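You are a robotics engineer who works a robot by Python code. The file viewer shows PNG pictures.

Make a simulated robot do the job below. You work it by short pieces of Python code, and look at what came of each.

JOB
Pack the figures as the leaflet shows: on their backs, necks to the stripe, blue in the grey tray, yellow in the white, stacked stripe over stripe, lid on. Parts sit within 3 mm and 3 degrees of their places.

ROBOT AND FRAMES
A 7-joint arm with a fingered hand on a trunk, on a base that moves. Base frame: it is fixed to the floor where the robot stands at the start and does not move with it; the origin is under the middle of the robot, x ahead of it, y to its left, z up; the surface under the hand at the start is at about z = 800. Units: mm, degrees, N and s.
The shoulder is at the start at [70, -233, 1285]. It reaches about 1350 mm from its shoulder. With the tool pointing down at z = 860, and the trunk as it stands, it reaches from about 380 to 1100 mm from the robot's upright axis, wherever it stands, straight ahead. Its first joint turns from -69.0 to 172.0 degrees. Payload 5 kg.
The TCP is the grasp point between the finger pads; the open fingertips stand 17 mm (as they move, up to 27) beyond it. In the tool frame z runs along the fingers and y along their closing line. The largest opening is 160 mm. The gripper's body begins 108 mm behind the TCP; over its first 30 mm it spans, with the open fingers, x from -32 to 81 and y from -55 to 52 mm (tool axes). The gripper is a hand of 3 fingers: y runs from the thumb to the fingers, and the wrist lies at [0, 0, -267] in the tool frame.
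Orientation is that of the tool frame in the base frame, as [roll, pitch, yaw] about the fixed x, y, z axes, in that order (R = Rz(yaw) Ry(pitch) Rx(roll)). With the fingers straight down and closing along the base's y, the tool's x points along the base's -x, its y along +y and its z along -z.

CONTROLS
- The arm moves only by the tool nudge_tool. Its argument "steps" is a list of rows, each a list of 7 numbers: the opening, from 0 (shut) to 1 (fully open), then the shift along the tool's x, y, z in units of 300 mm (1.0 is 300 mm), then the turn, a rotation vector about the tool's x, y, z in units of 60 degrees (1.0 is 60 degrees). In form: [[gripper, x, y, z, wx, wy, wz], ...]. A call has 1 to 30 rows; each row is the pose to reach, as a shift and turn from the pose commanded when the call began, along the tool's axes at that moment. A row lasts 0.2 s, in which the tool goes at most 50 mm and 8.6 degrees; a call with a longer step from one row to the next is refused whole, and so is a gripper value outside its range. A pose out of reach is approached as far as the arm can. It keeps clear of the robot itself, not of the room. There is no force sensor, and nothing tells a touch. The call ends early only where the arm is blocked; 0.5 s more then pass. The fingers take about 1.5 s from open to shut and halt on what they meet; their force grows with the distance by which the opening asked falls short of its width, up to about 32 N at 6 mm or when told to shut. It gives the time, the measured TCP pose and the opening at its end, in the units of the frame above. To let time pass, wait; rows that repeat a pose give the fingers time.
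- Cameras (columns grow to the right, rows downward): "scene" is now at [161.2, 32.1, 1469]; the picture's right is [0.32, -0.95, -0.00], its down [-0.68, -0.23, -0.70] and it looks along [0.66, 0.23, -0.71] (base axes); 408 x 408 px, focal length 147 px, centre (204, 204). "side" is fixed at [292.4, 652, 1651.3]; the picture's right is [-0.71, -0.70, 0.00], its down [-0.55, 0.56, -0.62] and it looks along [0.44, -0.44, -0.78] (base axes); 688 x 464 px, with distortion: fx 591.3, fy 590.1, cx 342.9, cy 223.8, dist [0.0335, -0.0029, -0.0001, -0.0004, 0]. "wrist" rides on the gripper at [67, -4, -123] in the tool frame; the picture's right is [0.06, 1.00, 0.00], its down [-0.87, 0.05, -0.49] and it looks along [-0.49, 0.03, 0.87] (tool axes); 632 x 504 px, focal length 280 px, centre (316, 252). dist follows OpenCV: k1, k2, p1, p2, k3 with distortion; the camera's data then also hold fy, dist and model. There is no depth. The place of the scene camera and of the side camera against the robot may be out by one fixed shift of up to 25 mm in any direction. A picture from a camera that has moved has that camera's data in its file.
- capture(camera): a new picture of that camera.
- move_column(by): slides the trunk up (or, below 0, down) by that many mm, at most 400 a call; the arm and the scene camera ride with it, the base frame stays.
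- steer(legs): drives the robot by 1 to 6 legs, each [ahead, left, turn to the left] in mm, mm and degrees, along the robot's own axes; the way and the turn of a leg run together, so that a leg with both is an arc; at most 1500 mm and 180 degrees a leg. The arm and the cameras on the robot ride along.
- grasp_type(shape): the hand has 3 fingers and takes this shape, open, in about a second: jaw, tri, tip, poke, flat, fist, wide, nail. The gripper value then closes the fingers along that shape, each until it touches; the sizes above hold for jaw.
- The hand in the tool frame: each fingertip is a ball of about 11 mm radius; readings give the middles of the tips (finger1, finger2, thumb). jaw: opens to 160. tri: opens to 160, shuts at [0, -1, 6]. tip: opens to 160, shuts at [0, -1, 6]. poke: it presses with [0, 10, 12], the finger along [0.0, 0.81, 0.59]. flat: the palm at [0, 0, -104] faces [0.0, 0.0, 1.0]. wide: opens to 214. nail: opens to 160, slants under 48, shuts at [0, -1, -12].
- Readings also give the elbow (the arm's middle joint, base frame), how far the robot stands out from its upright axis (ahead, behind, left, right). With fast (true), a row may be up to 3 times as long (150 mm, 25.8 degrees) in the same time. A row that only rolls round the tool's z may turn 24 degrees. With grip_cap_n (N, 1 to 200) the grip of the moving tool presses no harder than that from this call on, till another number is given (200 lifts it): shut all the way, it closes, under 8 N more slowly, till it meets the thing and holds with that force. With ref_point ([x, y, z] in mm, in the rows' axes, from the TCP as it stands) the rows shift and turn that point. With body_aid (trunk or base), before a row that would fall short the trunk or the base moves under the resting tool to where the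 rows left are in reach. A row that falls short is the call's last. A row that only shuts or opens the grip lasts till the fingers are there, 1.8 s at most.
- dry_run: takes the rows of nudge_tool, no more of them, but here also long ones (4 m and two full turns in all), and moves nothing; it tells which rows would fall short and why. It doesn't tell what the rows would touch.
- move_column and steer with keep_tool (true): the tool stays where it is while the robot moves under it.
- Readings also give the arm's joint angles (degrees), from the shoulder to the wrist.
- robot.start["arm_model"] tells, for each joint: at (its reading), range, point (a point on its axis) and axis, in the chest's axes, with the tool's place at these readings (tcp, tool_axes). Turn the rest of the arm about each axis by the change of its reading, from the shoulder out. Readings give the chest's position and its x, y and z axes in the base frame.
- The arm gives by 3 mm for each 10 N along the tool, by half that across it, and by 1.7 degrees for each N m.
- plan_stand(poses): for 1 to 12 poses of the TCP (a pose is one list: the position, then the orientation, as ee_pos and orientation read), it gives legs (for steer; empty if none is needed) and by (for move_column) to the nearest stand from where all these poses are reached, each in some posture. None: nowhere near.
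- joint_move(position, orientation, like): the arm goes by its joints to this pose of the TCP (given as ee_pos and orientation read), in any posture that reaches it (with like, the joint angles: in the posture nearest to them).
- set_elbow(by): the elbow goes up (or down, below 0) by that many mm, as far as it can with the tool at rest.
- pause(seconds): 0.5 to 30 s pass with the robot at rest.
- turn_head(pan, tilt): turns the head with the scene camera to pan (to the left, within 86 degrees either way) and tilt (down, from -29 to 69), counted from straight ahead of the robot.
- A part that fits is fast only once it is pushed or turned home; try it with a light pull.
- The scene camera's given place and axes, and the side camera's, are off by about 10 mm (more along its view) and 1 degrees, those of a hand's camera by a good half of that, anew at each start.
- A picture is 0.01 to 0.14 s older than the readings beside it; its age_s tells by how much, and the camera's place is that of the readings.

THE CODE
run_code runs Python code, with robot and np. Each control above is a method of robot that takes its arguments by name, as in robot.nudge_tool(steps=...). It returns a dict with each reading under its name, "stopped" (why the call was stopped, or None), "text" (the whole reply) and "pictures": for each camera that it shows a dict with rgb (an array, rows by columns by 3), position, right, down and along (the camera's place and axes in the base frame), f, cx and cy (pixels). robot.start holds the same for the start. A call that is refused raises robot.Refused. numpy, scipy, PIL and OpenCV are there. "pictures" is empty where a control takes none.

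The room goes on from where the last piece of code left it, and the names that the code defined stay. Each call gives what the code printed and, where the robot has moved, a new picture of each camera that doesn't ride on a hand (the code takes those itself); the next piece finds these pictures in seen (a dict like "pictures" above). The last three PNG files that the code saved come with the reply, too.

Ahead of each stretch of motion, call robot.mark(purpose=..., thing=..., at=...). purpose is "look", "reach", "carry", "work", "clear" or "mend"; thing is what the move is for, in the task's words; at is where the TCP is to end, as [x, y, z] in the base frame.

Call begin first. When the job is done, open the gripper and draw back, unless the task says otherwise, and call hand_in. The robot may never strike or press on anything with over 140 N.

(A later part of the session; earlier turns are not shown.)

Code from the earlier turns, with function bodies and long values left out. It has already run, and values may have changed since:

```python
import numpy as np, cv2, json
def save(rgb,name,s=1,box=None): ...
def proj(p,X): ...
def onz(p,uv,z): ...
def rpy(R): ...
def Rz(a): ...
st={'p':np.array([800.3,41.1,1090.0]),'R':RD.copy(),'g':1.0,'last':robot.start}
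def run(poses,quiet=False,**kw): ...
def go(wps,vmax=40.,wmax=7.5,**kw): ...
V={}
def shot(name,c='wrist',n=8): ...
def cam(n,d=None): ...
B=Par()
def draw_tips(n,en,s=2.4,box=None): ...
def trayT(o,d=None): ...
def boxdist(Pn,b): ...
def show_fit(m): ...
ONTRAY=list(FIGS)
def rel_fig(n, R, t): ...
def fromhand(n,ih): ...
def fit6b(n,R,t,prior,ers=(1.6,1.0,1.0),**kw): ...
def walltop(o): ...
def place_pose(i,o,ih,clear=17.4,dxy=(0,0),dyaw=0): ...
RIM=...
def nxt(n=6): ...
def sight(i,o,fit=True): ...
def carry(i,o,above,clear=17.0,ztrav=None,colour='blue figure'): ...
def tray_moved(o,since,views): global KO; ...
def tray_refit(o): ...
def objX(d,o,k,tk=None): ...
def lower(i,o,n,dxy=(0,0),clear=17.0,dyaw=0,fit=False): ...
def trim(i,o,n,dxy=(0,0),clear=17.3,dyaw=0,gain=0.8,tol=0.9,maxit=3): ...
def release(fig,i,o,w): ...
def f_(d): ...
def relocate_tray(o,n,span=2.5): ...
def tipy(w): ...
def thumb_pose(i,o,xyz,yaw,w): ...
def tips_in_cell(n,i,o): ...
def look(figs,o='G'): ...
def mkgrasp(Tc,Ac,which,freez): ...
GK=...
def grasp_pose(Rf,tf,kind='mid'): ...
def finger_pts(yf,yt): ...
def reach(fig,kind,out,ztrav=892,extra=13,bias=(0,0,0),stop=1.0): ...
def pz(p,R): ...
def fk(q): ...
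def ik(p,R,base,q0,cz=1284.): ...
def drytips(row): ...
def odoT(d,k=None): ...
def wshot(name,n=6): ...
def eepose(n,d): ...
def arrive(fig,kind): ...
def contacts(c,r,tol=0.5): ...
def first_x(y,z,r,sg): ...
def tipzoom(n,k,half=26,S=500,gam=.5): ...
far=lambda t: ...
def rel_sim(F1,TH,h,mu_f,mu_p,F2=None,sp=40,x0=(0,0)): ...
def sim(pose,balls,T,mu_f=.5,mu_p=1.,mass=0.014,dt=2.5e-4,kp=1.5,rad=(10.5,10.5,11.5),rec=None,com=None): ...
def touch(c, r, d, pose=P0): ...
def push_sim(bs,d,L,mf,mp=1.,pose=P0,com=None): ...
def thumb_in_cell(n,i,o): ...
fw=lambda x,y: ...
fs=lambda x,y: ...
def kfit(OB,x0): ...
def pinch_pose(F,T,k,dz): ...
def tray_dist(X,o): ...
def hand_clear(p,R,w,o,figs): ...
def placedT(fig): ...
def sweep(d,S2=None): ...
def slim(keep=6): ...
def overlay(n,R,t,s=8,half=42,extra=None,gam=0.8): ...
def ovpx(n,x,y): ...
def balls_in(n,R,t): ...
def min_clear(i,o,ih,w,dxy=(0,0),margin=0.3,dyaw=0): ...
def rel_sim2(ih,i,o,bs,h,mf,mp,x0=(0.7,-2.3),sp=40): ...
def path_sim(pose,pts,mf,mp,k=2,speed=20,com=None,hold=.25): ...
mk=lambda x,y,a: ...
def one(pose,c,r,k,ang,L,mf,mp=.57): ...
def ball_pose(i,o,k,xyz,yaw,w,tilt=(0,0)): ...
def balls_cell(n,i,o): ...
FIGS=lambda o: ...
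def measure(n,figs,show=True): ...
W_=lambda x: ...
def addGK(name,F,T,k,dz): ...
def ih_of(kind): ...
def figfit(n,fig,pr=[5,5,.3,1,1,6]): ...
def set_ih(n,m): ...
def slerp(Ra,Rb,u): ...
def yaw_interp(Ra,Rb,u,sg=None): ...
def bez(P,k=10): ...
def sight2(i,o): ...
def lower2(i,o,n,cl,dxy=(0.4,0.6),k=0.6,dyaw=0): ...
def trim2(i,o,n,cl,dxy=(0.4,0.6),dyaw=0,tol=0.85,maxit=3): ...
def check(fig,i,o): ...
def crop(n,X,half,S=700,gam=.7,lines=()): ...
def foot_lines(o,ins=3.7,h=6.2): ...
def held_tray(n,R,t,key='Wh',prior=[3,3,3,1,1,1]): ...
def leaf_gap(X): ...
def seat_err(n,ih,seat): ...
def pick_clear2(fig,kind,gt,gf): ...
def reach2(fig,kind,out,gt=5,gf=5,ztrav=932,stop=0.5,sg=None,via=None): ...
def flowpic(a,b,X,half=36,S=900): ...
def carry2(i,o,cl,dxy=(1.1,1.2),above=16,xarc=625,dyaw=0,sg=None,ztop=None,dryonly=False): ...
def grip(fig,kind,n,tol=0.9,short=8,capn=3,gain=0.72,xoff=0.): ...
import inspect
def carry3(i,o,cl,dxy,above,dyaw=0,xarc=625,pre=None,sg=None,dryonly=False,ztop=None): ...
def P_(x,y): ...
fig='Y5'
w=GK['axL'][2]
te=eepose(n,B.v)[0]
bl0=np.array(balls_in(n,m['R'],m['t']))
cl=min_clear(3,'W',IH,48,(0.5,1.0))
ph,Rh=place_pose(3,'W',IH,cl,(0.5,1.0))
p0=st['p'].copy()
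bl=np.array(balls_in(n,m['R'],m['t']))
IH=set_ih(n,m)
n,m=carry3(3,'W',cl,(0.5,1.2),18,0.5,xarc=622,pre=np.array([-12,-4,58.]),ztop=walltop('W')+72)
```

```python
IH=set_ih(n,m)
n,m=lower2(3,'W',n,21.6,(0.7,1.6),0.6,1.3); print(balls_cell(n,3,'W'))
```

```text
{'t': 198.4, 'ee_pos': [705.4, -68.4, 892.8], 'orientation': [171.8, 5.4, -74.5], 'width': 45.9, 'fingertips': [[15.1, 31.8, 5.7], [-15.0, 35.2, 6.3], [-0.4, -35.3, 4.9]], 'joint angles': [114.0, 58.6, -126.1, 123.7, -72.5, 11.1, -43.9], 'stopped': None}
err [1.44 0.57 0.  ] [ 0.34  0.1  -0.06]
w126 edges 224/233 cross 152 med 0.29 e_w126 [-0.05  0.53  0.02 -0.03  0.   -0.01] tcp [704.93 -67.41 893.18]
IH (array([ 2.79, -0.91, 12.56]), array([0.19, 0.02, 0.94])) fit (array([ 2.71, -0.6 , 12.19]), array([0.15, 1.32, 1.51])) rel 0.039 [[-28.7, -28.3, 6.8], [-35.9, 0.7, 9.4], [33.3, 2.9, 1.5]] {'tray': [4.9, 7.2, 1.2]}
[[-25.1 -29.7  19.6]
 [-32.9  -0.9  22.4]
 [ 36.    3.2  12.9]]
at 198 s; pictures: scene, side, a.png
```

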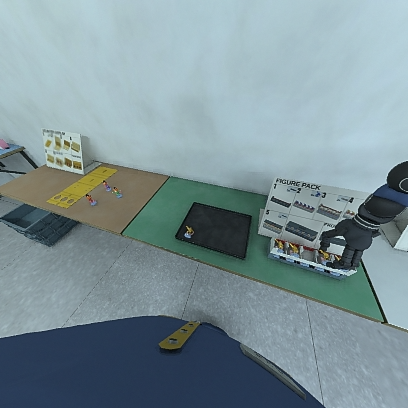

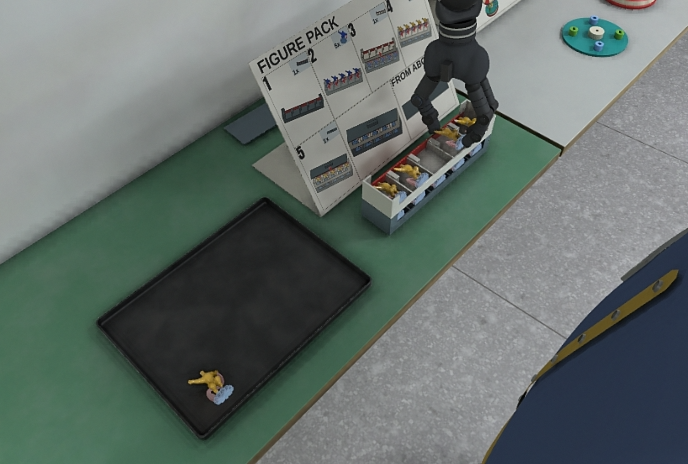

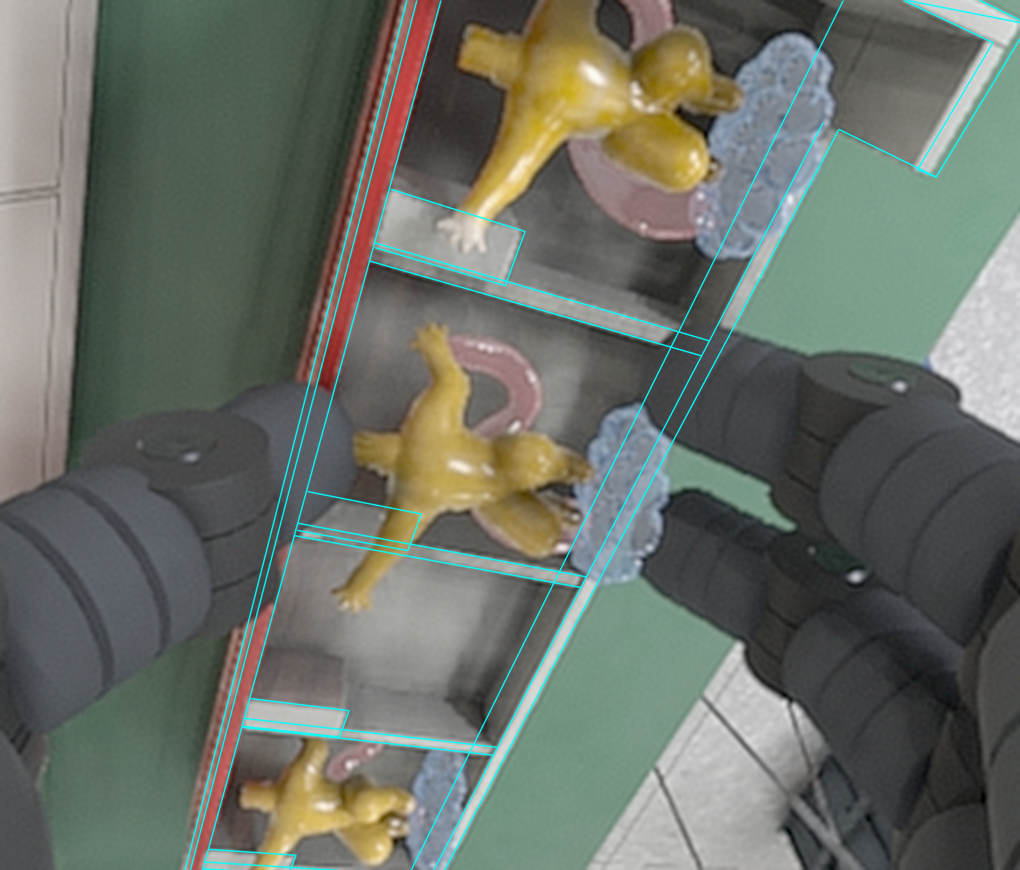

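```python
run([(st['p']+[-1.0,-0.2,-0.5],st['R'].copy(),st['g'])],quiet=True); n,m=sight2(3,'W'); print(balls_cell(n,3,'W'))
```

```text
w127 edges 229/235 cross 156 med 0.27 e_w127 [ 0.28  0.42  0.07 -0.01  0.    0.02] tcp [704.38 -67.82 892.89]
IH (array([ 2.27, -1.32, 12.27]), array([ 0.17, -0.15,  0.87])) fit (array([ 2.24, -1.05, 11.98]), array([-0.01,  1.13,  1.44])) rel 0.041 [[-28.8, -28.3, 6.7], [-35.9, 0.7, 9.3], [33.3, 2.9, 1.4]] {'tray': [4.5, 6.9, 0.9]}
[[-25.7 -30.1  19.3]
 [-33.5  -1.2  22. ]
 [ 35.4   2.7  12.8]]
at 199 s; pictures: scene, side, a.png
```

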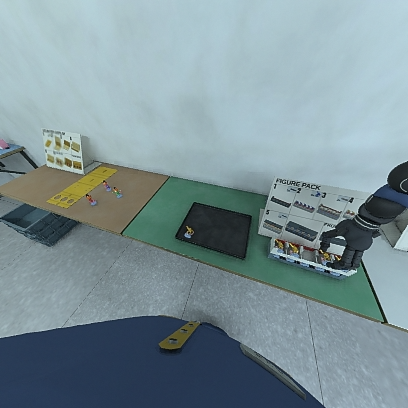

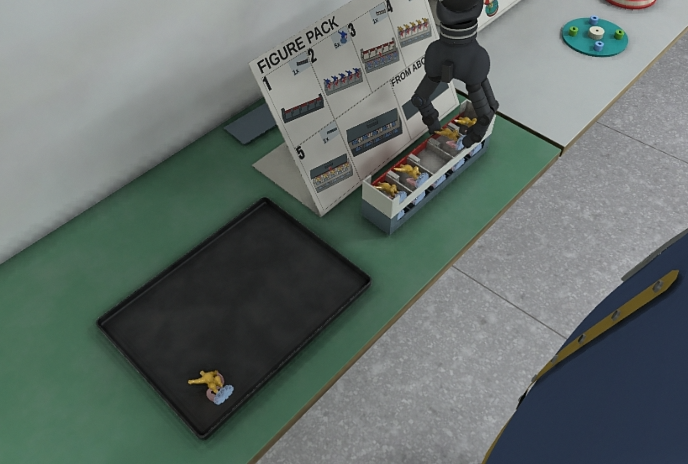

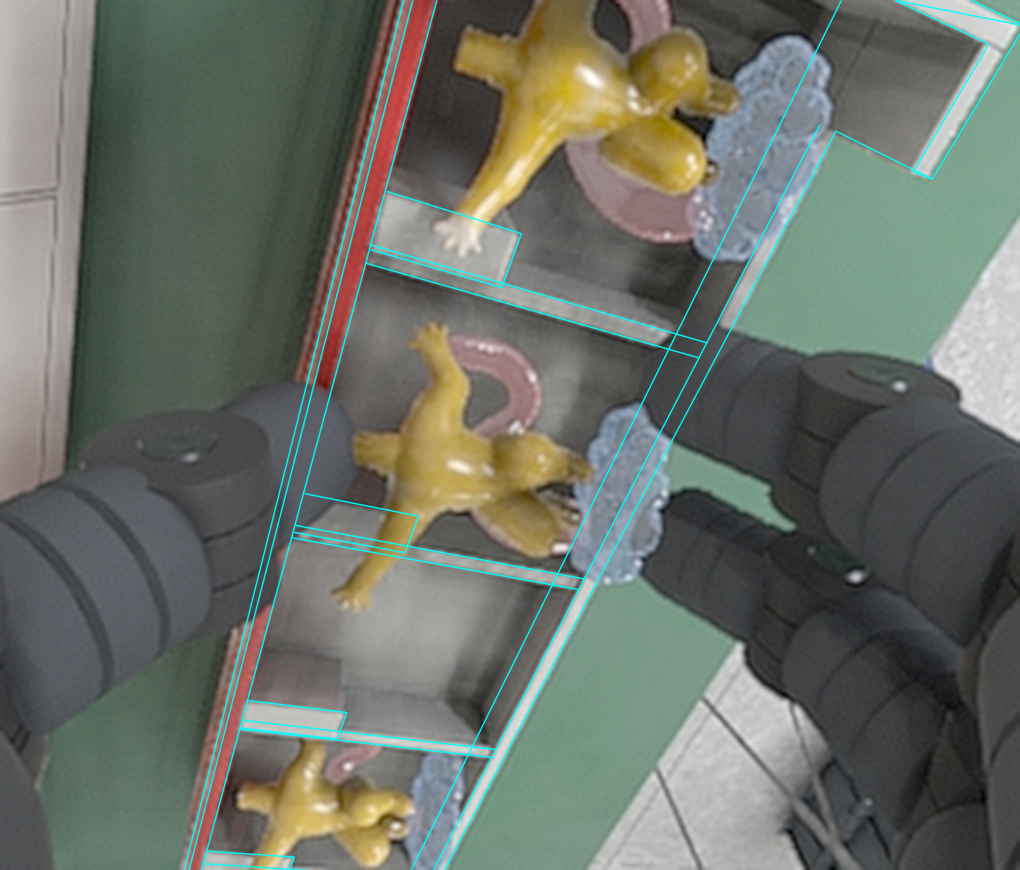

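```python
n,_=release('Y5',3,'W',60)
measure(n,['Y3','Y2'],show=False)
save(draw_tips(n,n,3,(150,90,510,380)),'a.png')
```

```text
{'t': 200.0, 'ee_pos': [704.6, -69.8, 892.2], 'orientation': [171.8, 5.3, -74.5], 'width': 61.0, 'fingertips': [[15.7, 40.3, 5.7], [-15.3, 39.3, 6.6], [-0.4, -44.1, 5.1]], 'joint angles': [113.9, 58.7, -126.2, 123.8, -72.5, 11.0, -43.9], 'stopped': None}
err [ 1.64 -0.63 -0.1 ] [ 0.24  0.08 -0.06]
w128 edges 242/251 cross 158 med 0.27 e_w128 [-0.77  0.62  0.01 -0.03  0.01  0.01] tcp [703.7  -68.25 891.77]
Y5 LIES [ 3.94 -1.65 -0.21] [ 0.74  2.03 -1.82] yaw~-2.9 rel 0.038
hand (array([ 2.68, -7.3 , 20.96]), array([  8.16,  -5.3 , 105.17]))
Y3 LIES [ 1.63 -3.8  -0.18] [0.22 1.4  0.58] yaw~-0.2 rel 0.045
Y2 LIES [ 1.52 -3.38 -0.09] [-0.04 -0.2  -1.69] yaw~-1.6 rel 0.031
at 200 s; pictures: scene, side, b.png, a.png
```

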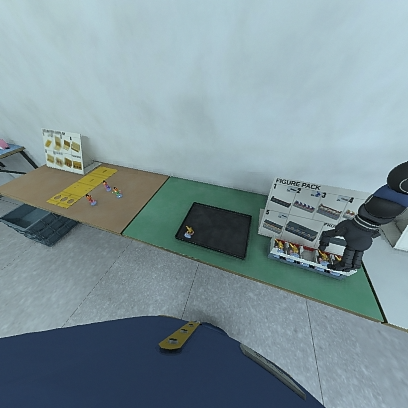

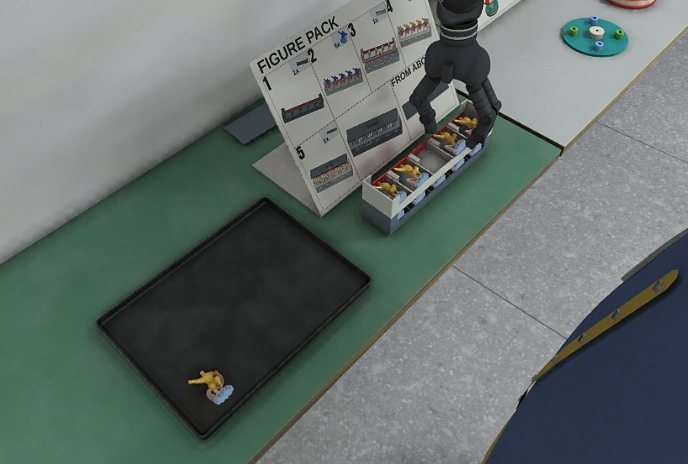

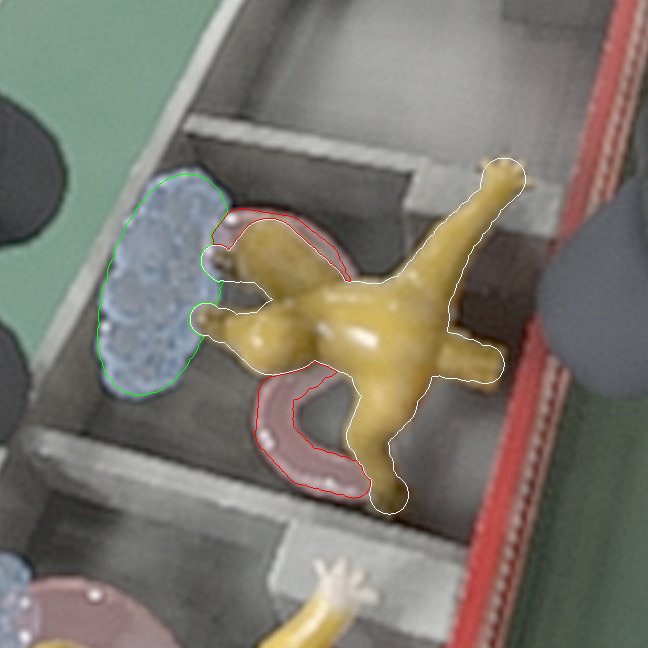

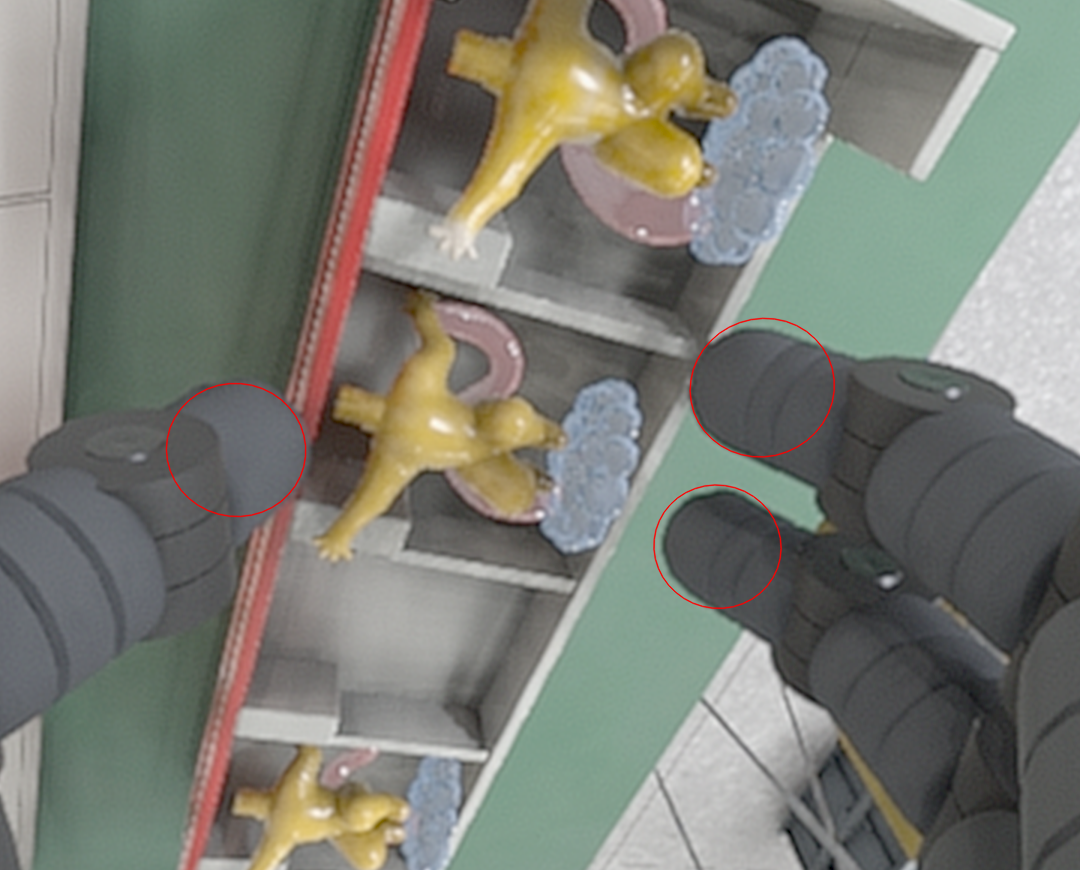

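```python
pose=mk(3.9,-1.65,-2.7); kn=Rz(-2.7)@[18.8,22,12.4]+[3.9,-1.65,-.3]; print(kn)
for off,z,ang,L in ((0,16.5,-170,3),(0,16.5,-160,3),(3,16.5,-160,3),(3,16.5,-150,3),(-3,16.5,-160,3),(-3,16.5,-170,3),(6,16.5,-155,3)):
    c=[kn[0]+13,kn[1]+off,z]; res=[one(pose,c,11.5,2,ang,L,mf) for mf in (.3,.6)]
    print(np.round(c,1),ang,L,res[0][0],[ (r[1].tolist(),r[2]) for r in res])
for c,ang,L in (([25,0,17.5],170,2.6),([25,0,17.5],160,2.6),([30,10,17.5],180,2.6),([30,10,16.5],-170,2.6)):
    res=[one(pose,c,11.5,2,ang,L,mf) for mf in (.3,.6)]
    print(c,ang,L,res[0][0],[ (r[1].tolist(),r[2]) for r in res])
```

```text
[23.72 19.44 12.1 ]
[36.7 19.4 16.5] -170 3 [37.5 19.6 16.5] [([1.5, -2.8, 0.1, -1.1], np.float64(0.1)), ([2.1, -1.9, 0.1, 0.2], np.float64(0.15))]
[36.7 19.4 16.5] -160 3 [37.5 19.7 16.5] [([1.3, -3.0, 0.1, -1.8], np.float64(0.1)), ([1.5, -2.9, 0.1, -1.8], np.float64(0.16))]
[36.7 22.4 16.5] -160 3 [37.1 22.6 16.5] [([1.4, -3.1, 0.1, -1.7], np.float64(0.11)), ([1.5, -3.0, 0.1, -1.8], np.float64(0.17))]
[36.7 22.4 16.5] -150 3 [37.1 22.7 16.5] [([1.3, -3.3, 0.1, -2.4], np.float64(0.11)), ([1.4, -3.2, 0.1, -2.5], np.float64(0.18))]
[36.7 16.4 16.5] -160 3 [37.2 16.6 16.5] [([3.1, -1.2, 0.1, 0.6], np.float64(0.08)), ([3.4, -0.6, 0.1, 0.7], np.float64(0.11))]
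[36.7 16.4 16.5] -170 3 [37.2 16.5 16.5] [([3.0, -1.2, 0.1, 1.0], np.float64(0.08)), ([3.4, -0.5, 0.1, 1.1], np.float64(0.12))]
[36.7 25.4 16.5] -155 3 [36.2 25.2 16.5] [([1.4, -3.2, 0.1, -2.0], np.float64(0.11)), ([1.5, -3.1, 0.1, -2.1], np.float64(0.18))]
[25, 0, 17.5] 170 2.6 [24.8  0.  17.5] [([1.3, -1.4, 0.1, -2.1], np.float64(0.11)), ([1.5, -1.4, 0.1, -2.2], np.float64(0.18))]
[25, 0, 17.5] 160 2.6 [24.8  0.1 17.5] [([1.5, -1.1, 0.1, -1.3], np.float64(0.1)), ([1.6, -1.2, 0.1, -1.8], np.float64(0.19))]
[30, 10, 17.5] 180 2.6 [33.2 10.  17.5] [([3.9, -1.5, 0.1, -1.9], np.float64(0.1)), ([3.9, -1.7, 0.1, -2.5], np.float64(0.1))]
[30, 10, 16.5] -170 2.6 [34.4 10.8 16.5] [([3.8, -1.1, 0.1, -1.0], np.float64(0.03)), ([3.9, -1.6, 0.1, -2.5], np.float64(0.08))]
at 200 s; pictures: none, as the robot has not moved
```

```python
for off,z,ang,L in ((1.5,16.5,180,3),(3,16.5,180,3),(4.5,16.5,180,3),(3,16.5,172,3),(1.5,16.5,172,3),(1.5,15,180,3),(0,15,180,3),(3,15,-175,3)):
    c=[kn[0]+13,kn[1]+off,z]; res=[one(pose,c,11.5,2,ang,L,mf) for mf in (.3,.6)]
    print(np.round(c,1),ang,L,res[0][0],[ (r[1].tolist(),r[2]) for r in res])
print(balls_cell(n,3,'W'))
FG={f:placedT(f) for f in ('Y5','Y3','Y2')}
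for tilt in ((3,9),(0,3)):
  for c in ([42,21.5,16],[37.5,21.5,16],[34,21.5,16]):
    p,R=ball_pose(3,'W',2,c,105,61,tilt); print(tilt,rpy(R).round(0),c,hand_clear(p,R,61,'W',FG))
```

```text
[36.7 20.9 16.5] 180 3 [37.4 20.9 16.5] [([1.7, -2.5, 0.1, -0.4], np.float64(0.09)), ([1.7, -2.4, 0.1, -0.6], np.float64(0.15))]
[36.7 22.4 16.5] 180 3 [37.2 22.4 16.5] [([1.7, -2.5, 0.1, -0.4], np.float64(0.1)), ([1.7, -2.4, 0.1, -0.6], np.float64(0.15))]
[36.7 23.9 16.5] 180 3 [36.7 23.9 16.5] [([1.7, -2.5, 0.1, -0.4], np.float64(0.1)), ([1.8, -2.4, 0.1, -0.6], np.float64(0.16))]
[36.7 22.4 16.5] 172 3 [37.2 22.4 16.5] [([1.9, -2.3, 0.1, 0.0], np.float64(0.1)), ([1.9, -2.1, 0.1, -0.2], np.float64(0.14))]
[36.7 20.9 16.5] 172 3 [37.4 20.8 16.5] [([1.9, -2.2, 0.1, 0.0], np.float64(0.1)), ([1.9, -2.1, 0.1, -0.2], np.float64(0.14))]
[36.7 20.9 15. ] 180 3 [37.8 20.9 15. ] [([1.7, -2.5, 0.1, -0.4], np.float64(0.1)), ([1.7, -2.4, 0.1, -0.6], np.float64(0.15))]
[36.7 19.4 15. ] 180 3 [37.9 19.4 15. ] [([2.1, -1.8, 0.1, 0.6], np.float64(0.11)), ([2.5, -1.4, 0.1, 1.0], np.float64(0.14))]
[36.7 22.4 15. ] -175 3 [37.6 22.5 15. ] [([1.6, -2.7, 0.1, -0.7], np.float64(0.1)), ([1.6, -2.6, 0.1, -0.9], np.float64(0.16))]
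[[-33.5 -32.6  19.3]
 [-41.4  -3.7  22. ]
 [ 41.9   4.3  10.5]]
(3, 9) [172.   5. -75.] [42, 21.5, 16] {'tray': [9.8, 15.5, 5.6], 'Y5': [7.1, 14.5, 3.7], 'Y3': [27.5, 55.9, 50.1], 'Y2': [103.0, 76.9, 68.4]}
(3, 9) [172.   5. -75.] [37.5, 21.5, 16] {'tray': [11.6, 18.6, 3.3], 'Y5': [10.1, 17.8, -0.6], 'Y3': [28.9, 57.2, 48.7], 'Y2': [103.5, 77.9, 67.0]}
(3, 9) [172.   5. -75.] [34, 21.5, 16] {'tray': [13.7, 20.3, 2.1], 'Y5': [12.6, 20.7, -3.8], 'Y3': [30.3, 58.4, 47.9], 'Y2': [104.0, 78.8, 66.2]}
(0, 3) [177.   1. -75.] [42, 21.5, 16] {'tray': [3.7, 9.4, 5.6], 'Y5': [3.4, 10.8, 3.7], 'Y3': [25.2, 53.7, 50.1], 'Y2': [101.8, 74.8, 68.4]}
(0, 3) [177.   1. -75.] [37.5, 21.5, 16] {'tray': [6.4, 11.7, 3.2], 'Y5': [6.9, 14.7, -0.6], 'Y3': [26.7, 55.1, 48.7], 'Y2': [102.3, 75.8, 67.0]}
(0, 3) [177.   1. -75.] [34, 21.5, 16] {'tray': [9.3, 13.8, 2.1], 'Y5': [9.9, 17.9, -3.8], 'Y3': [28.2, 56.4, 47.9], 'Y2': [102.8, 76.8, 66.2]}
at 200 s; pictures: none, as the robot has not moved
```

```python
b0=balls_cell(n,3,'W')[2]; Rt,tt=trayT('W'); p0=st['p'].copy(); pA=p0+Rt@(np.array([41.3,21.8,16.8])-b0)
robot.mark(purpose='mend',thing='yellow figure',at=(pA+[-7,0,0]).round(1).tolist())
r=go([(p0+[1,6,5.5],None,None,7),(pA,None,None,7)])
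n=look(['Y5'],'W'); print(balls_cell(n,3,'W'),hand_clear(*eepose(n,B.v),V[n]['width'],'W',{'Y5':placedT('Y5')}))
save(draw_tips(n,n,3,(150,90,510,380)),'a.png')
```

```text
{'t': 201.1, 'ee_pos': [702.8, -51.3, 897.4], 'orientation': [171.8, 5.2, -74.6], 'width': 60.0, 'fingertips': [[15.7, 40.3, 5.7], [-15.3, 39.3, 6.6], [-0.8, -43.2, 4.9]], 'joint angles': [113.6, 57.3, -125.0, 124.7, -72.5, 11.4, -41.5], 'stopped': None}
err [ 0.52  0.38 -1.2 ] [ 0.15  0.05 -0.16]
w129 edges 241/244 cross 150 med 0.24 e_w129 [ 0.14  0.22  0.13 -0.01  0.01 -0.02] tcp [702.81 -50.75 897.78]
Y5 LIES [ 3.91 -1.7  -0.31] [ 0.49  1.8  -2.13] yaw~-3.1 rel 0.032
tips [[-33.3, -15.6, 25.6], [-40.6, 14.6, 27.4], [42.0, 22.9, 16.1]]
[[-33.9 -14.9  25.2]
 [-41.7  13.9  28. ]
 [ 40.6  21.7  16.6]] {'tray': [10.5, 16.3, 5.3], 'Y5': [7.8, 15.0, 2.6]}
at 201 s; pictures: scene, side, b.png, a.png
```

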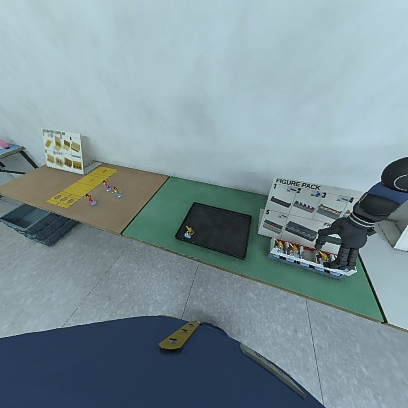

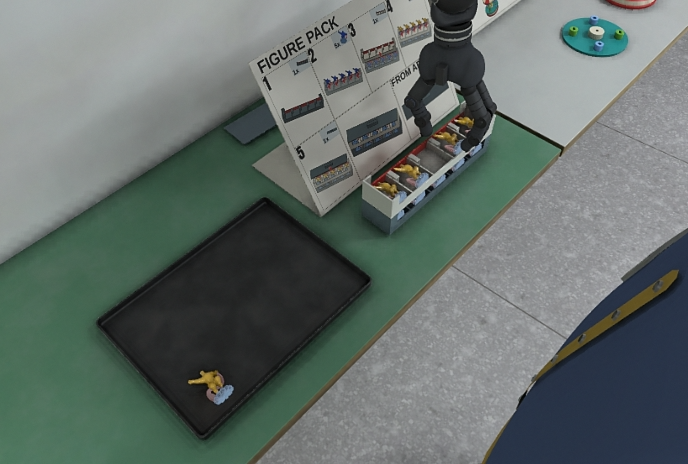

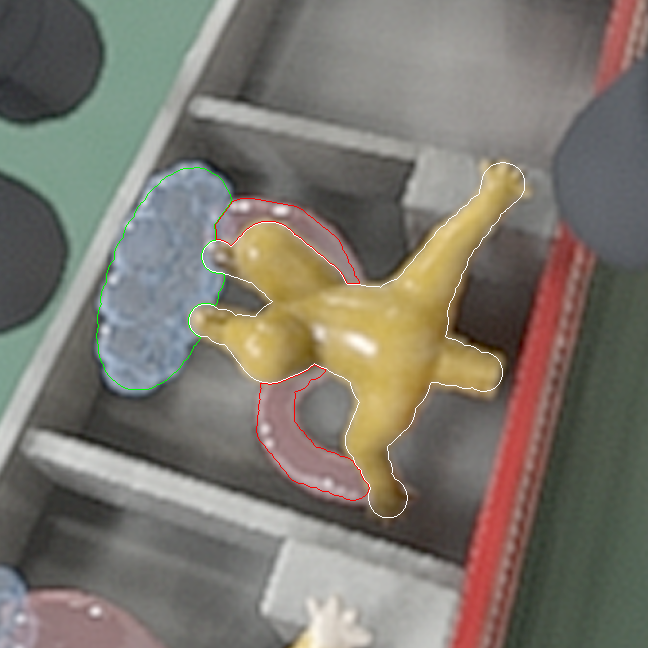

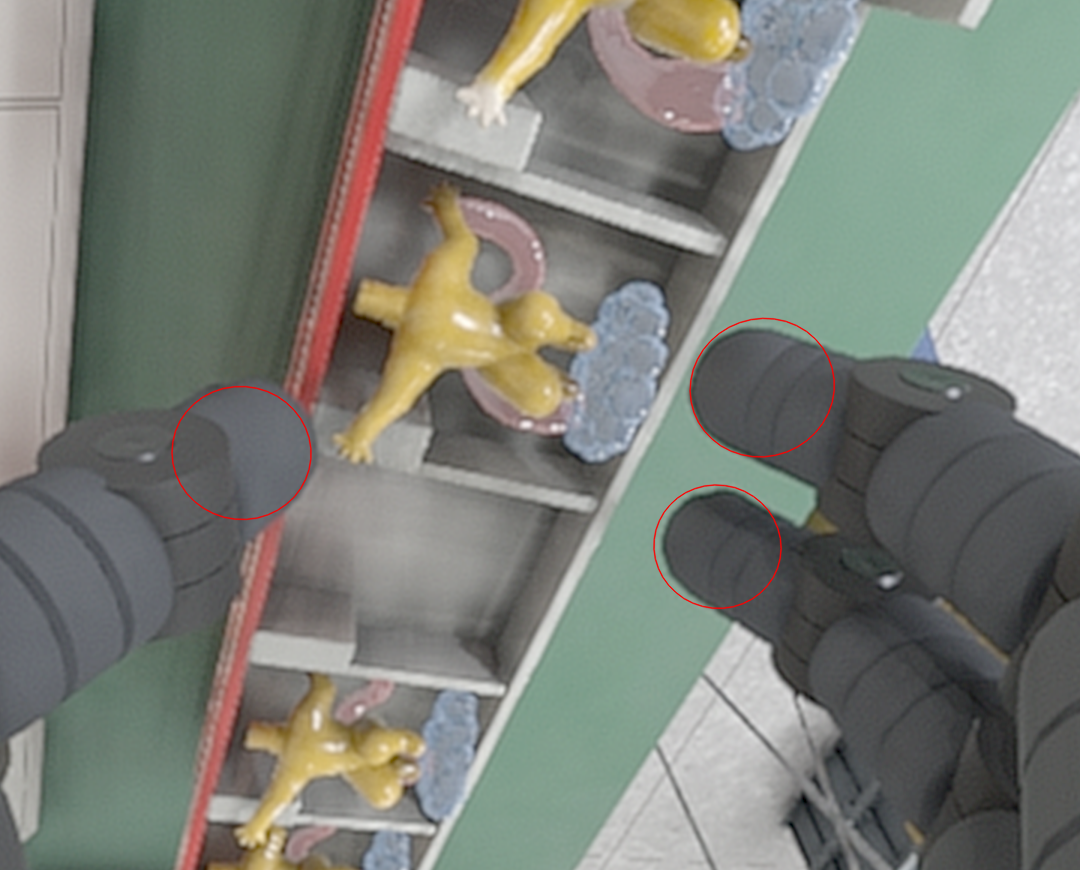

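```python
p0=st['p'].copy(); r=go([(p0+[-5.7,0.2,0],None,None,3.)])
n=look(['Y5'],'W'); print(balls_cell(n,3,'W'),hand_clear(*eepose(n,B.v),V[n]['width'],'W',{'Y5':placedT('Y5')}))
```

```text
{'t': 202.0, 'ee_pos': [697.0, -52.2, 897.6], 'orientation': [171.8, 5.3, -74.5], 'width': 60.0, 'fingertips': [[15.7, 40.3, 5.7], [-15.3, 39.3, 6.6], [-0.8, -43.2, 4.9]], 'joint angles': [114.2, 57.7, -126.0, 125.5, -72.0, 11.1, -41.3], 'stopped': None}
err [ 0.42 -0.72 -1.  ] [ 0.24  0.08 -0.06]
w130 edges 240/243 cross 146 med 0.37 e_w130 [-0.56  0.51 -0.29 -0.01  0.    0.  ] tcp [696.06 -52.08 897.97]
Y5 LIES [ 2.31 -1.47 -0.26] [0.53 1.69 0.84] yaw~-0.1 rel 0.031
tips [[-40.1, -16.9, 25.8], [-47.4, 13.2, 27.6], [35.2, 21.7, 16.3]]
[[-40.6 -16.2  25.4]
 [-48.4  12.6  28.2]
 [ 33.9  20.4  16.7]] {'tray': [13.6, 20.7, 2.7], 'Y5': [11.5, 18.7, -1.4]}
at 202 s; pictures: scene, side, b.png
```

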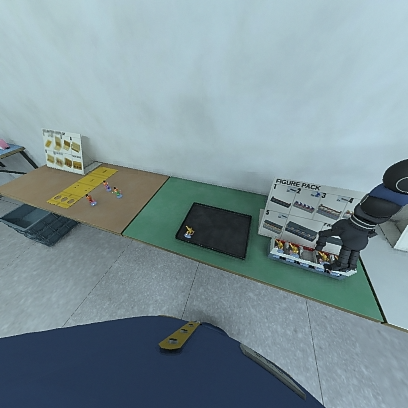

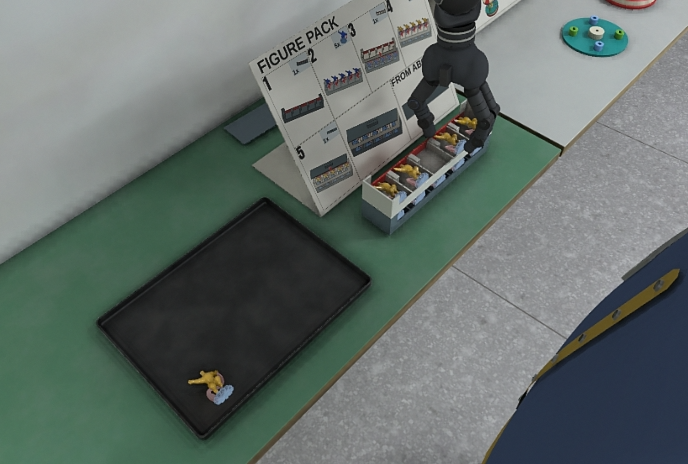

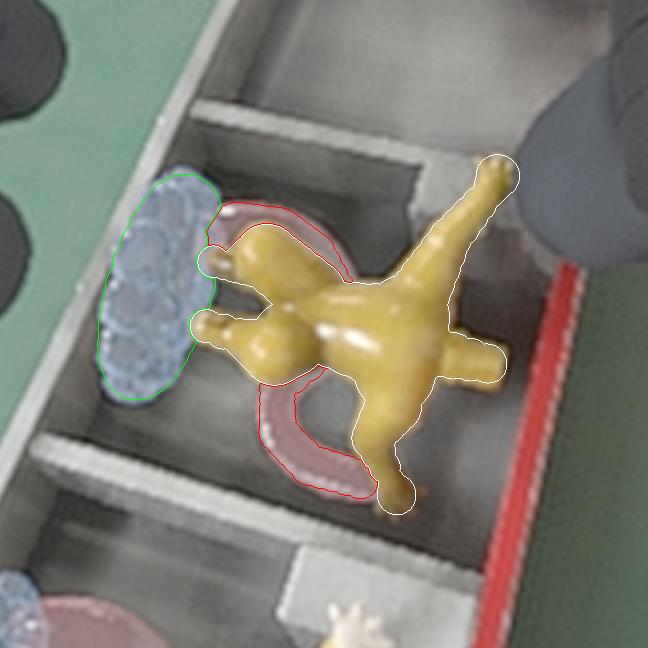

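```python
print([one(mk(2.31,-1.47,-.1),[35,20.6,16.7],11.5,2,a,1.3,mf)[1].tolist() for a in (-135,-150) for mf in (.3,.6)])
r=run([(st['p']+[-0.9,-0.7,0],st['R'].copy(),st['g'])])
n=look(['Y5'],'W'); print(balls_cell(n,3,'W'))
```

```text
[[1.8, -1.6, 0.1, 0.8], [1.9, -1.4, 0.1, 0.9], [1.6, -1.7, 0.1, 1.0], [1.7, -1.5, 0.1, 1.2]]
{'t': 202.5, 'ee_pos': [696.5, -51.9, 897.2], 'orientation': [171.8, 5.3, -74.5], 'width': 60.0, 'fingertips': [[15.7, 40.3, 5.7], [-15.3, 39.3, 6.6], [-0.8, -43.2, 4.9]], 'joint angles': [114.2, 57.7, -125.9, 125.5, -72.0, 11.1, -41.2], 'stopped': None}
err [ 0.82  0.28 -1.4 ] [ 0.24  0.08 -0.06]
w131 edges 235/237 cross 144 med 0.37 e_w131 [-0.54  0.86  0.39 -0.    0.    0.  ] tcp [695.44 -51.79 897.4 ]
Y5 LIES [ 1.95 -1.32 -0.27] [-0.1   1.49  1.48] yaw~0.7 rel 0.030
tips [[-40.7, -16.6, 25.2], [-48.0, 13.5, 27.1], [34.6, 22.0, 15.7]]
[[-41.2 -15.9  24.8]
 [-49.1  12.9  27.6]
 [ 33.3  20.7  16.2]]
at 203 s; pictures: scene, side, b.png
```

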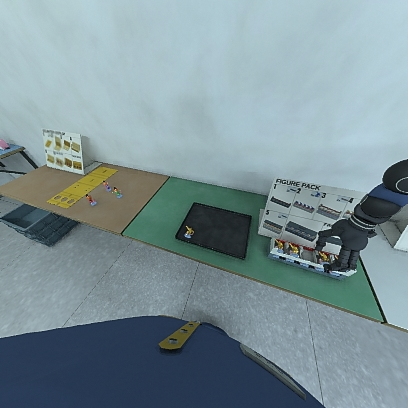

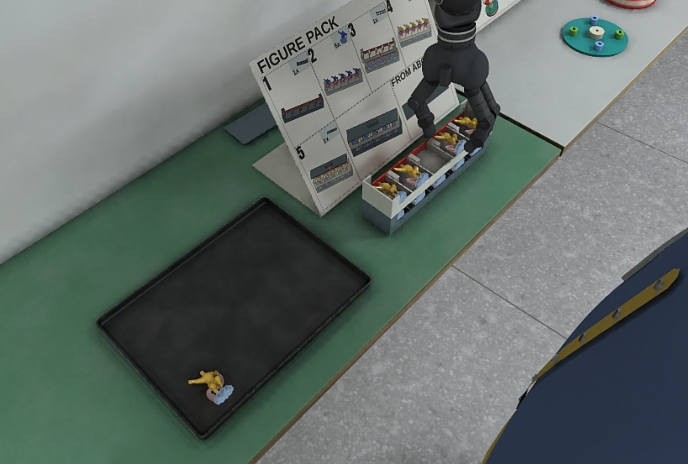

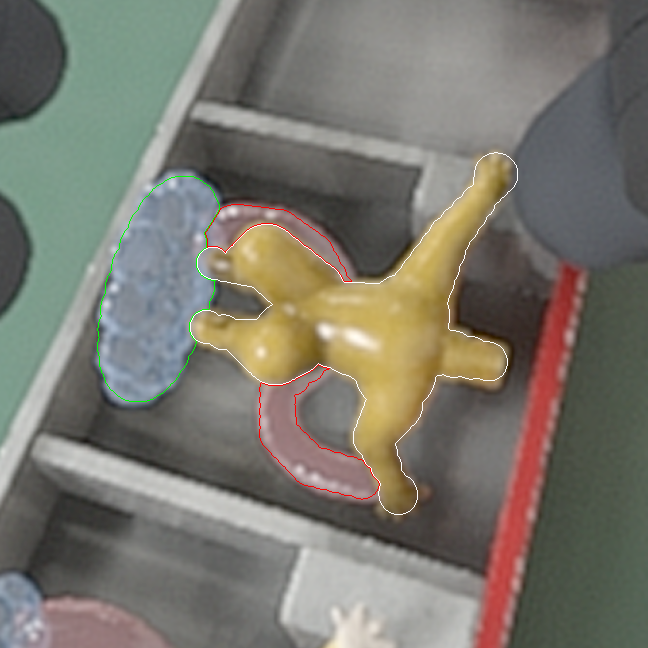

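```python
slim()
def gk_balls(kind):
    p,R=grasp_pose(np.eye(3),np.zeros(3),kind); yf,yt=tipy(GK[kind][2]); return (np.array([[15,yf,6.2],[-15,yf,6.2],[0,-yt,4.6]])@R.T+p).round(2)
print(gk_balls('axL'))
for nm,Fz,dz in (('axL2',11.8,0.),('axL3',12.5,0.)):
    bl=gk_balls('axL'); addGK(nm,[bl[1,0]+.05,bl[1,1],Fz],bl[2],1,dz); print(gk_balls(nm))
    for gt,gf in ((2.6,3.6),(3,4.5),(4,3)): print('  ',gt,gf,pick_clear2('Y1',nm,gt,gf))
print([k for k in V if k.startswith('s')])
```

```text
[[-33.31 -28.86   8.89]
 [-38.9    0.5   11.4 ]
 [ 36.3    0.4    1.  ]]
axL2 ([0.66, -6.81, 11.8], np.float64(191.44), np.float64(52.3), (np.float64(-1.9), np.float64(9.39)))
[[-32.89 -28.9   11.8 ]
 [-38.84   0.5   11.8 ]
 [ 36.3    0.4    1.  ]]
   2.6 3.6 ([2.5, 1.0, 41.5], None, None)
   3 4.5 ([1.9, 1.2, 41.4], None, None)
   4 3 ([2.8, 0.9, 41.2], None, None)
axL3 ([0.71, -6.8, 12.14], np.float64(191.44), np.float64(52.4), (np.float64(-2.0), np.float64(9.91)))
[[-32.89 -28.9   12.49]
 [-38.84   0.5   12.5 ]
 [ 36.3    0.4    0.99]]
   2.6 3.6 ([2.9, 1.8, 41.5], None, None)
   3 4.5 ([2.5, 2.0, 41.4], None, None)
   4 3 ([3.2, 1.7, 41.1], None, None)
['s0', 's2', 's3', 's4', 's27', 's28', 's5', 's6', 's7']
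at 203 s; pictures: none, as the robot has not moved
```

```python
p8=shot('s8','side',8)
X=np.r_[B.v['Y1'][:2],820]
print(V['s7'].keys())
def shift_between(a,b,X,h=24):
    uv=proj(cam(a),X)[0]; u,v=int(uv[0]),int(uv[1]); out=[]
    def ch(k):
        im=np.asarray(V[k]['rgb'],np.float32); return cv2.resize(im[v-h:v+h,u-h:u+h].mean(2),None,fx=4,fy=4,interpolation=cv2.INTER_CUBIC)
    A,Bb=ch(a),ch(b); W=np.eye(2,3,dtype=np.float32); cc,W=cv2.findTransformECC(A,Bb,W,cv2.MOTION_EUCLIDEAN,(3,200,1e-6),None,9)
    c=np.array([(uv[0]-u+h)*4,(uv[1]-v+h)*4,1]); d=(W@c-c[:2])/4
    return onz(cam(a),uv+d,X[2])-onz(cam(a),uv,X[2]),np.degrees(np.arctan2(W[1,0],W[0,0])),cc
print(shift_between('s7','s8',X))
```

```text
dict_keys(['position', 'right', 'down', 'along', 'f', 'cx', 'cy', 'fy', 'dist', 'model', 'age_s', 'rgb', 'rgbf', 'ee_pos', 'orientation', 'r', 'ee', 'Ree', 'tips', 'cmd', 'width', 'sh', 'ov'])
(array([[4.76, 0.72, 0.  ]]), np.float32(0.3056419), 0.9921600529665975)
at 203 s; pictures: none, as the robot has not moved
```

```python
B.v['Y1'][:2]+=[4.8,0.7]; B.v['Y1'][2]-=0.3; RIM[:,:,0]+=4.5; RIM[:,:,1]+=.7
n=reach2('Y1','axL3',[[3,1,8,8],[0,3,42,24]],gt=3.2,gf=4.3,ztrav=945,stop=9,via=[np.array([640,60,965.]),np.array([662,500,950.])])
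te,Re=eepose(n,B.v); fp=finger_pts(*tipy(V[n]['width'])); X=fp[:,:3]@Re.T+te; d=boxdist(X,RIM)-fp[:,3]; print([d[fp[:,4]==j].min().round(1) for j in range(3)])
```

```text
18 tray gap 25.9 every row is in reach
{'t': 206.5, 'ee_pos': [666.7, 526.7, 838.9], 'orientation': [169.8, 0.0, -76.8], 'width': 60.0, 'fingertips': [[15.7, 40.3, 5.7], [-15.3, 39.3, 6.6], [-0.3, -42.2, 5.3]], 'joint angles': [100.1, -5.5, -111.9, 101.7, -65.0, 15.3, 4.0], 'stopped': None}
err [-0.93  0.02 -1.96] [-0.03  0.09  0.13]
w132 ['Y1'] [ 0.28 -0.12 -0.43  0.   -0.02  0.  ] t [667.26 533.6  819.54] rpy [0.45 1.27 2.44] sd [0.13 0.19 0.4  0.42 0.41 0.26] rel 0.031 [667.25 533.58   1.63]
TCP in fig (array([-0.07, -7.47, 19.15]), array([ 10.18,  -0.02, 101.59])) want ([0.71, -6.8, 12.14], np.float64(191.44)) [[-37.3, -30.4, 20.2], [-43.3, -1.0, 20.2], [39.1, 0.6, 7.3]]
[np.float64(9.1), np.float64(8.9), np.float64(43.4)]
at 206 s; pictures: scene, side, a.png
```

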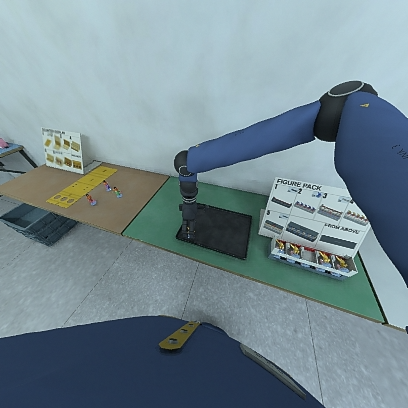

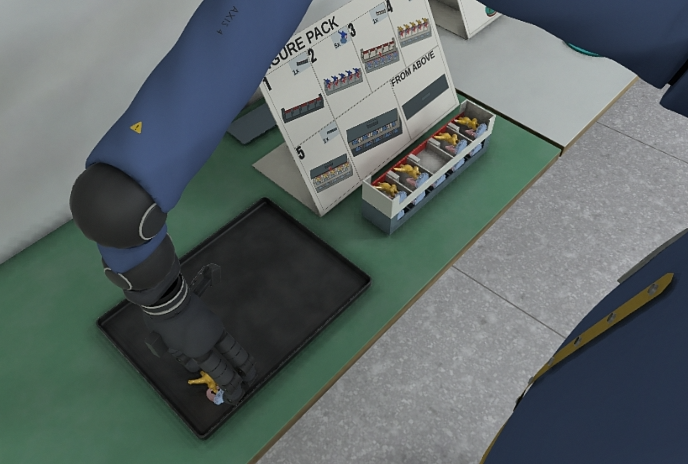

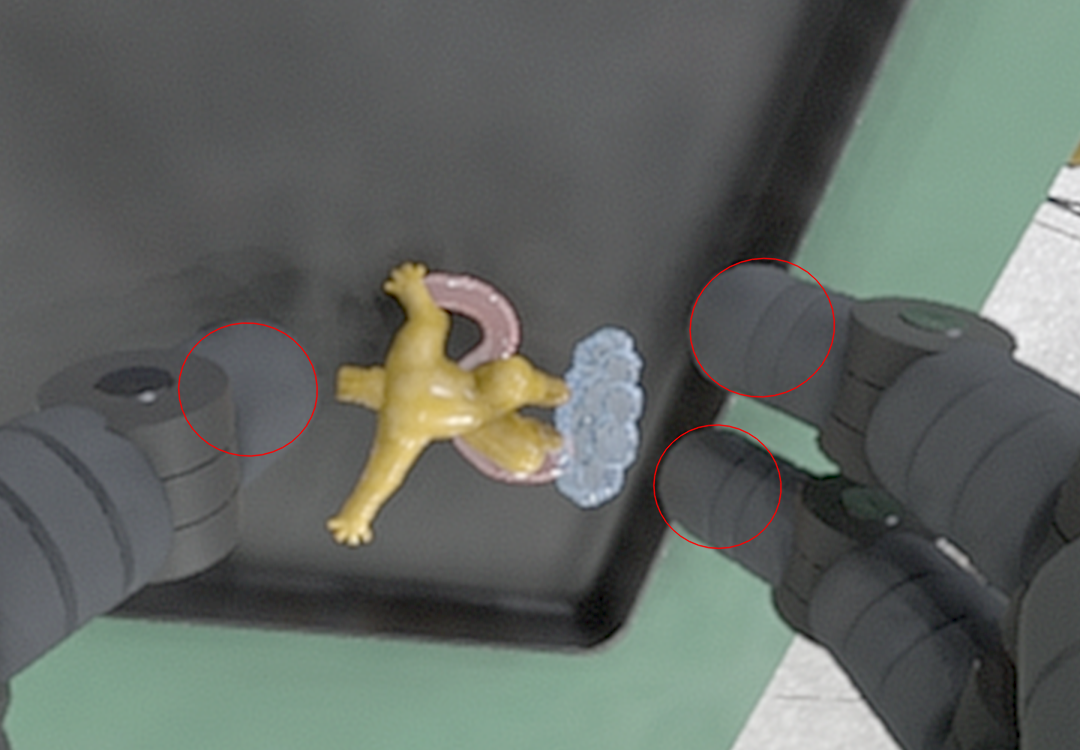

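```python
src=inspect.getsource(grip).replace('d[2]=-err[2]+.3','d[2]=-err[2]-.5'); exec(src)
n,m=grip('Y1','axL3',n,xoff=0.7)
```

```text
w132 err in fig [-0.14 -0.52  6.89] yaw 0.09 fig [ 0.03 -0.02  0.  ] [0.45 1.27 2.44] rel 0.031
w133 err in fig [-0.38 -0.02  0.36] yaw 0.04 fig [ 0.05 -0.08  0.  ] [0.5  1.3  2.54] rel 0.033
{'t': 208.3, 'ee_pos': [667.1, 527.1, 833.3], 'orientation': [169.9, 0.1, -76.8], 'width': 48.1, 'fingertips': [[14.9, 31.4, 6.1], [-15.3, 35.3, 6.1], [0.5, -36.0, 3.7]], 'joint angles': [99.6, -5.6, -112.3, 101.6, -64.8, 14.8, 3.9], 'stopped': None}
err [-0.62  0.05 -0.17] [0.09 0.01 0.2 ]
w134 t [665.73 534.06 819.79] rpy [-0.01  1.76  1.27] sd [0.13 0.2  0.4  0.4  0.39 0.26] rel 0.033 TCP in fig (array([ 0.73, -7.33, 13.02]), array([  8.4 ,   0.24, 101.93])) [[-30.6, -29.3, 12.0], [-36.8, 0.1, 11.9], [34.5, -0.2, 3.3]]
at 208 s; pictures: scene, side, a.png
```

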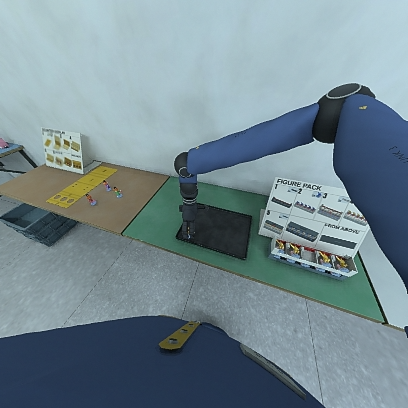

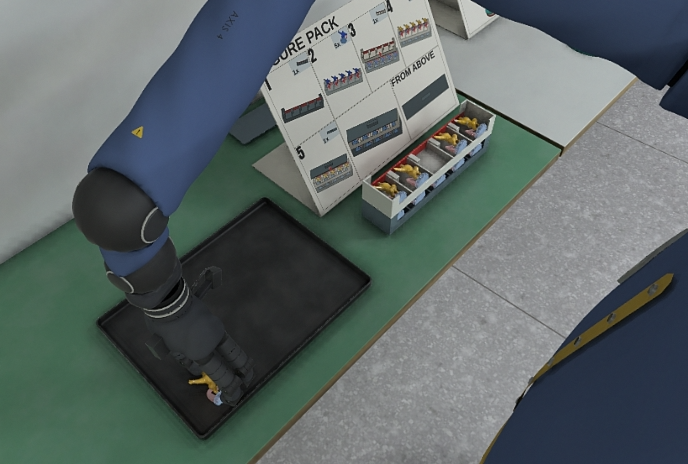

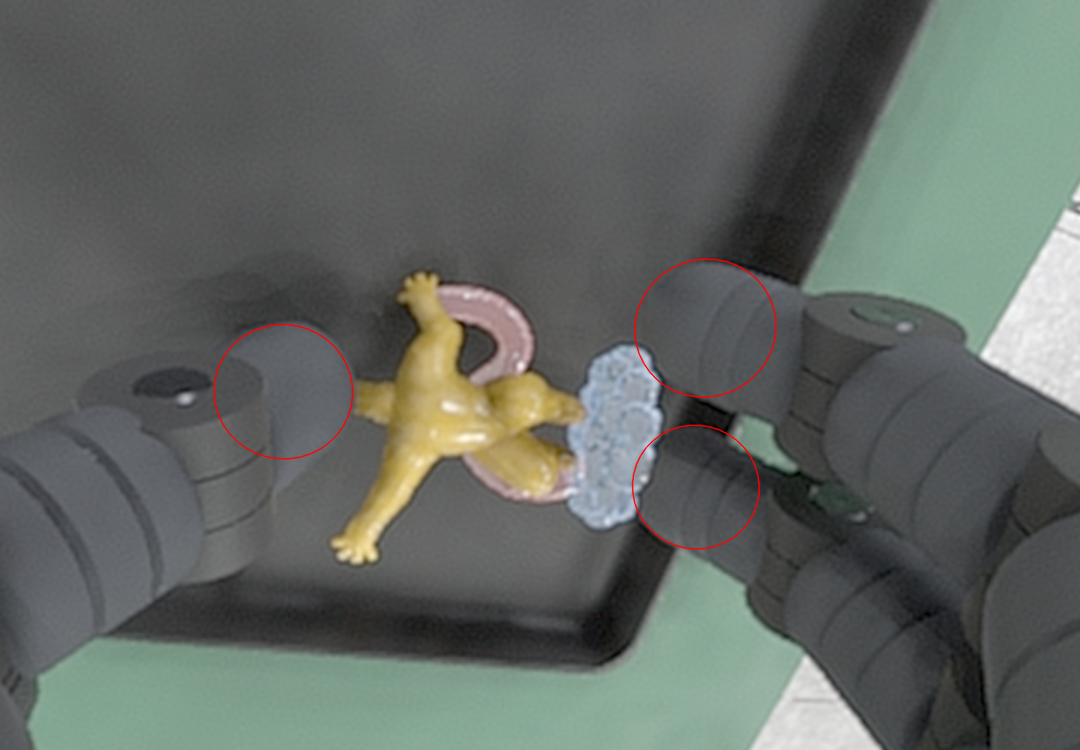

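```python
ONTRAY.remove('Y1'); IH=set_ih(n,m); bl0=np.array(balls_in(n,m['R'],m['t']))
cl=min_clear(2,'W',IH,48,(1.5,0.6),dyaw=1.8); print('cl',cl)
ph,Rh=place_pose(2,'W',IH,cl,(1.5,0.6),1.8); print(ph)
robot.mark(purpose='carry',thing='yellow figure',at=ph.round(1).tolist())
p0=st['p'].copy(); r=go([(p0+[0.5,0,10],None,None,6)])
n=nxt(); m=fit6b(n,*fromhand(n,IH),[5,5,2,10,10,10]); print(show_fit(m)); bl=np.array(balls_in(n,m['R'],m['t'])); print(rel_fig(n,m['R'],m['t']),bl.tolist(),V[n]['width'])
assert np.abs(bl-bl0).max()<1.3
IH=set_ih(n,m)
n,m=carry3(2,'W',cl,(1.5,0.6),18,1.8,xarc=615,pre=np.array([0,-6,50.]),ztop=walltop('W')+72)
print(balls_cell(n,2,'W'))
```

```text
cl 22.75
[705.01 -12.54 893.56]
{'t': 209.3, 'ee_pos': [667.4, 528.3, 843.3], 'orientation': [169.9, 0.1, -76.8], 'width': 47.0, 'fingertips': [[14.9, 31.4, 6.1], [-15.3, 35.3, 6.1], [-0.1, -36.0, 4.4]], 'joint angles': [100.3, -5.4, -111.6, 101.9, -65.2, 15.4, 4.1], 'stopped': None}
err [-0.82  1.25 -0.17] [0.09 0.01 0.2 ]
t [665.58 534.59 830.36] rpy [-0.11  1.82  1.19] sd [0.13 0.2  0.4  0.39 0.39 0.26] rel 0.033
(array([ 0.75, -7.15, 12.84]), array([  8.33,   0.18, 102.05])) [[-30.0, -29.1, 11.7], [-36.3, 0.3, 11.6], [34.0, -0.1, 3.2]] 47.0
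19 every row is in reach gaps [343.7 342.5 323.4 288.2 251.9 215.1 179.  144.2 111.2  73.6  41.3  25.4  27.5  52.3  47.6  43.8  32.4  19.6  13.7]
{'t': 213.5, 'ee_pos': [704.2, -12.9, 910.5], 'orientation': [169.7, 0.0, -75.3], 'width': 47.2, 'fingertips': [[14.9, 31.4, 6.1], [-15.3, 35.3, 6.1], [-0.1, -36.0, 4.4]], 'joint angles': [114.0, 49.6, -124.1, 125.8, -74.4, 12.2, -32.4], 'stopped': None}
err [-0.83 -0.56 -1.06] [-0.13  0.14 -0.16]
w136 edges 197/198 cross 131 med 0.17 e_w136 [-0.4  -0.03  0.39 -0.02  0.01 -0.03] tcp [703.56 -12.42 911.29]
IH (array([ 1.32, -2.29, 27.65]), array([-0.08,  0.17,  1.55])) fit (array([ 1.33, -2.42, 27.62]), array([0.39, 2.87, 2.21])) rel 0.039 [[-30.2, -28.9, 11.6], [-36.5, 0.5, 11.1], [34.0, 0.1, 3.8]] {'tray': [25.8, 26.0, 14.4]}
[[-27.2 -32.5  40.5]
 [-34.6  -3.4  40.5]
 [ 35.5  -1.   29.7]]
at 214 s; pictures: scene, side, a.png
```

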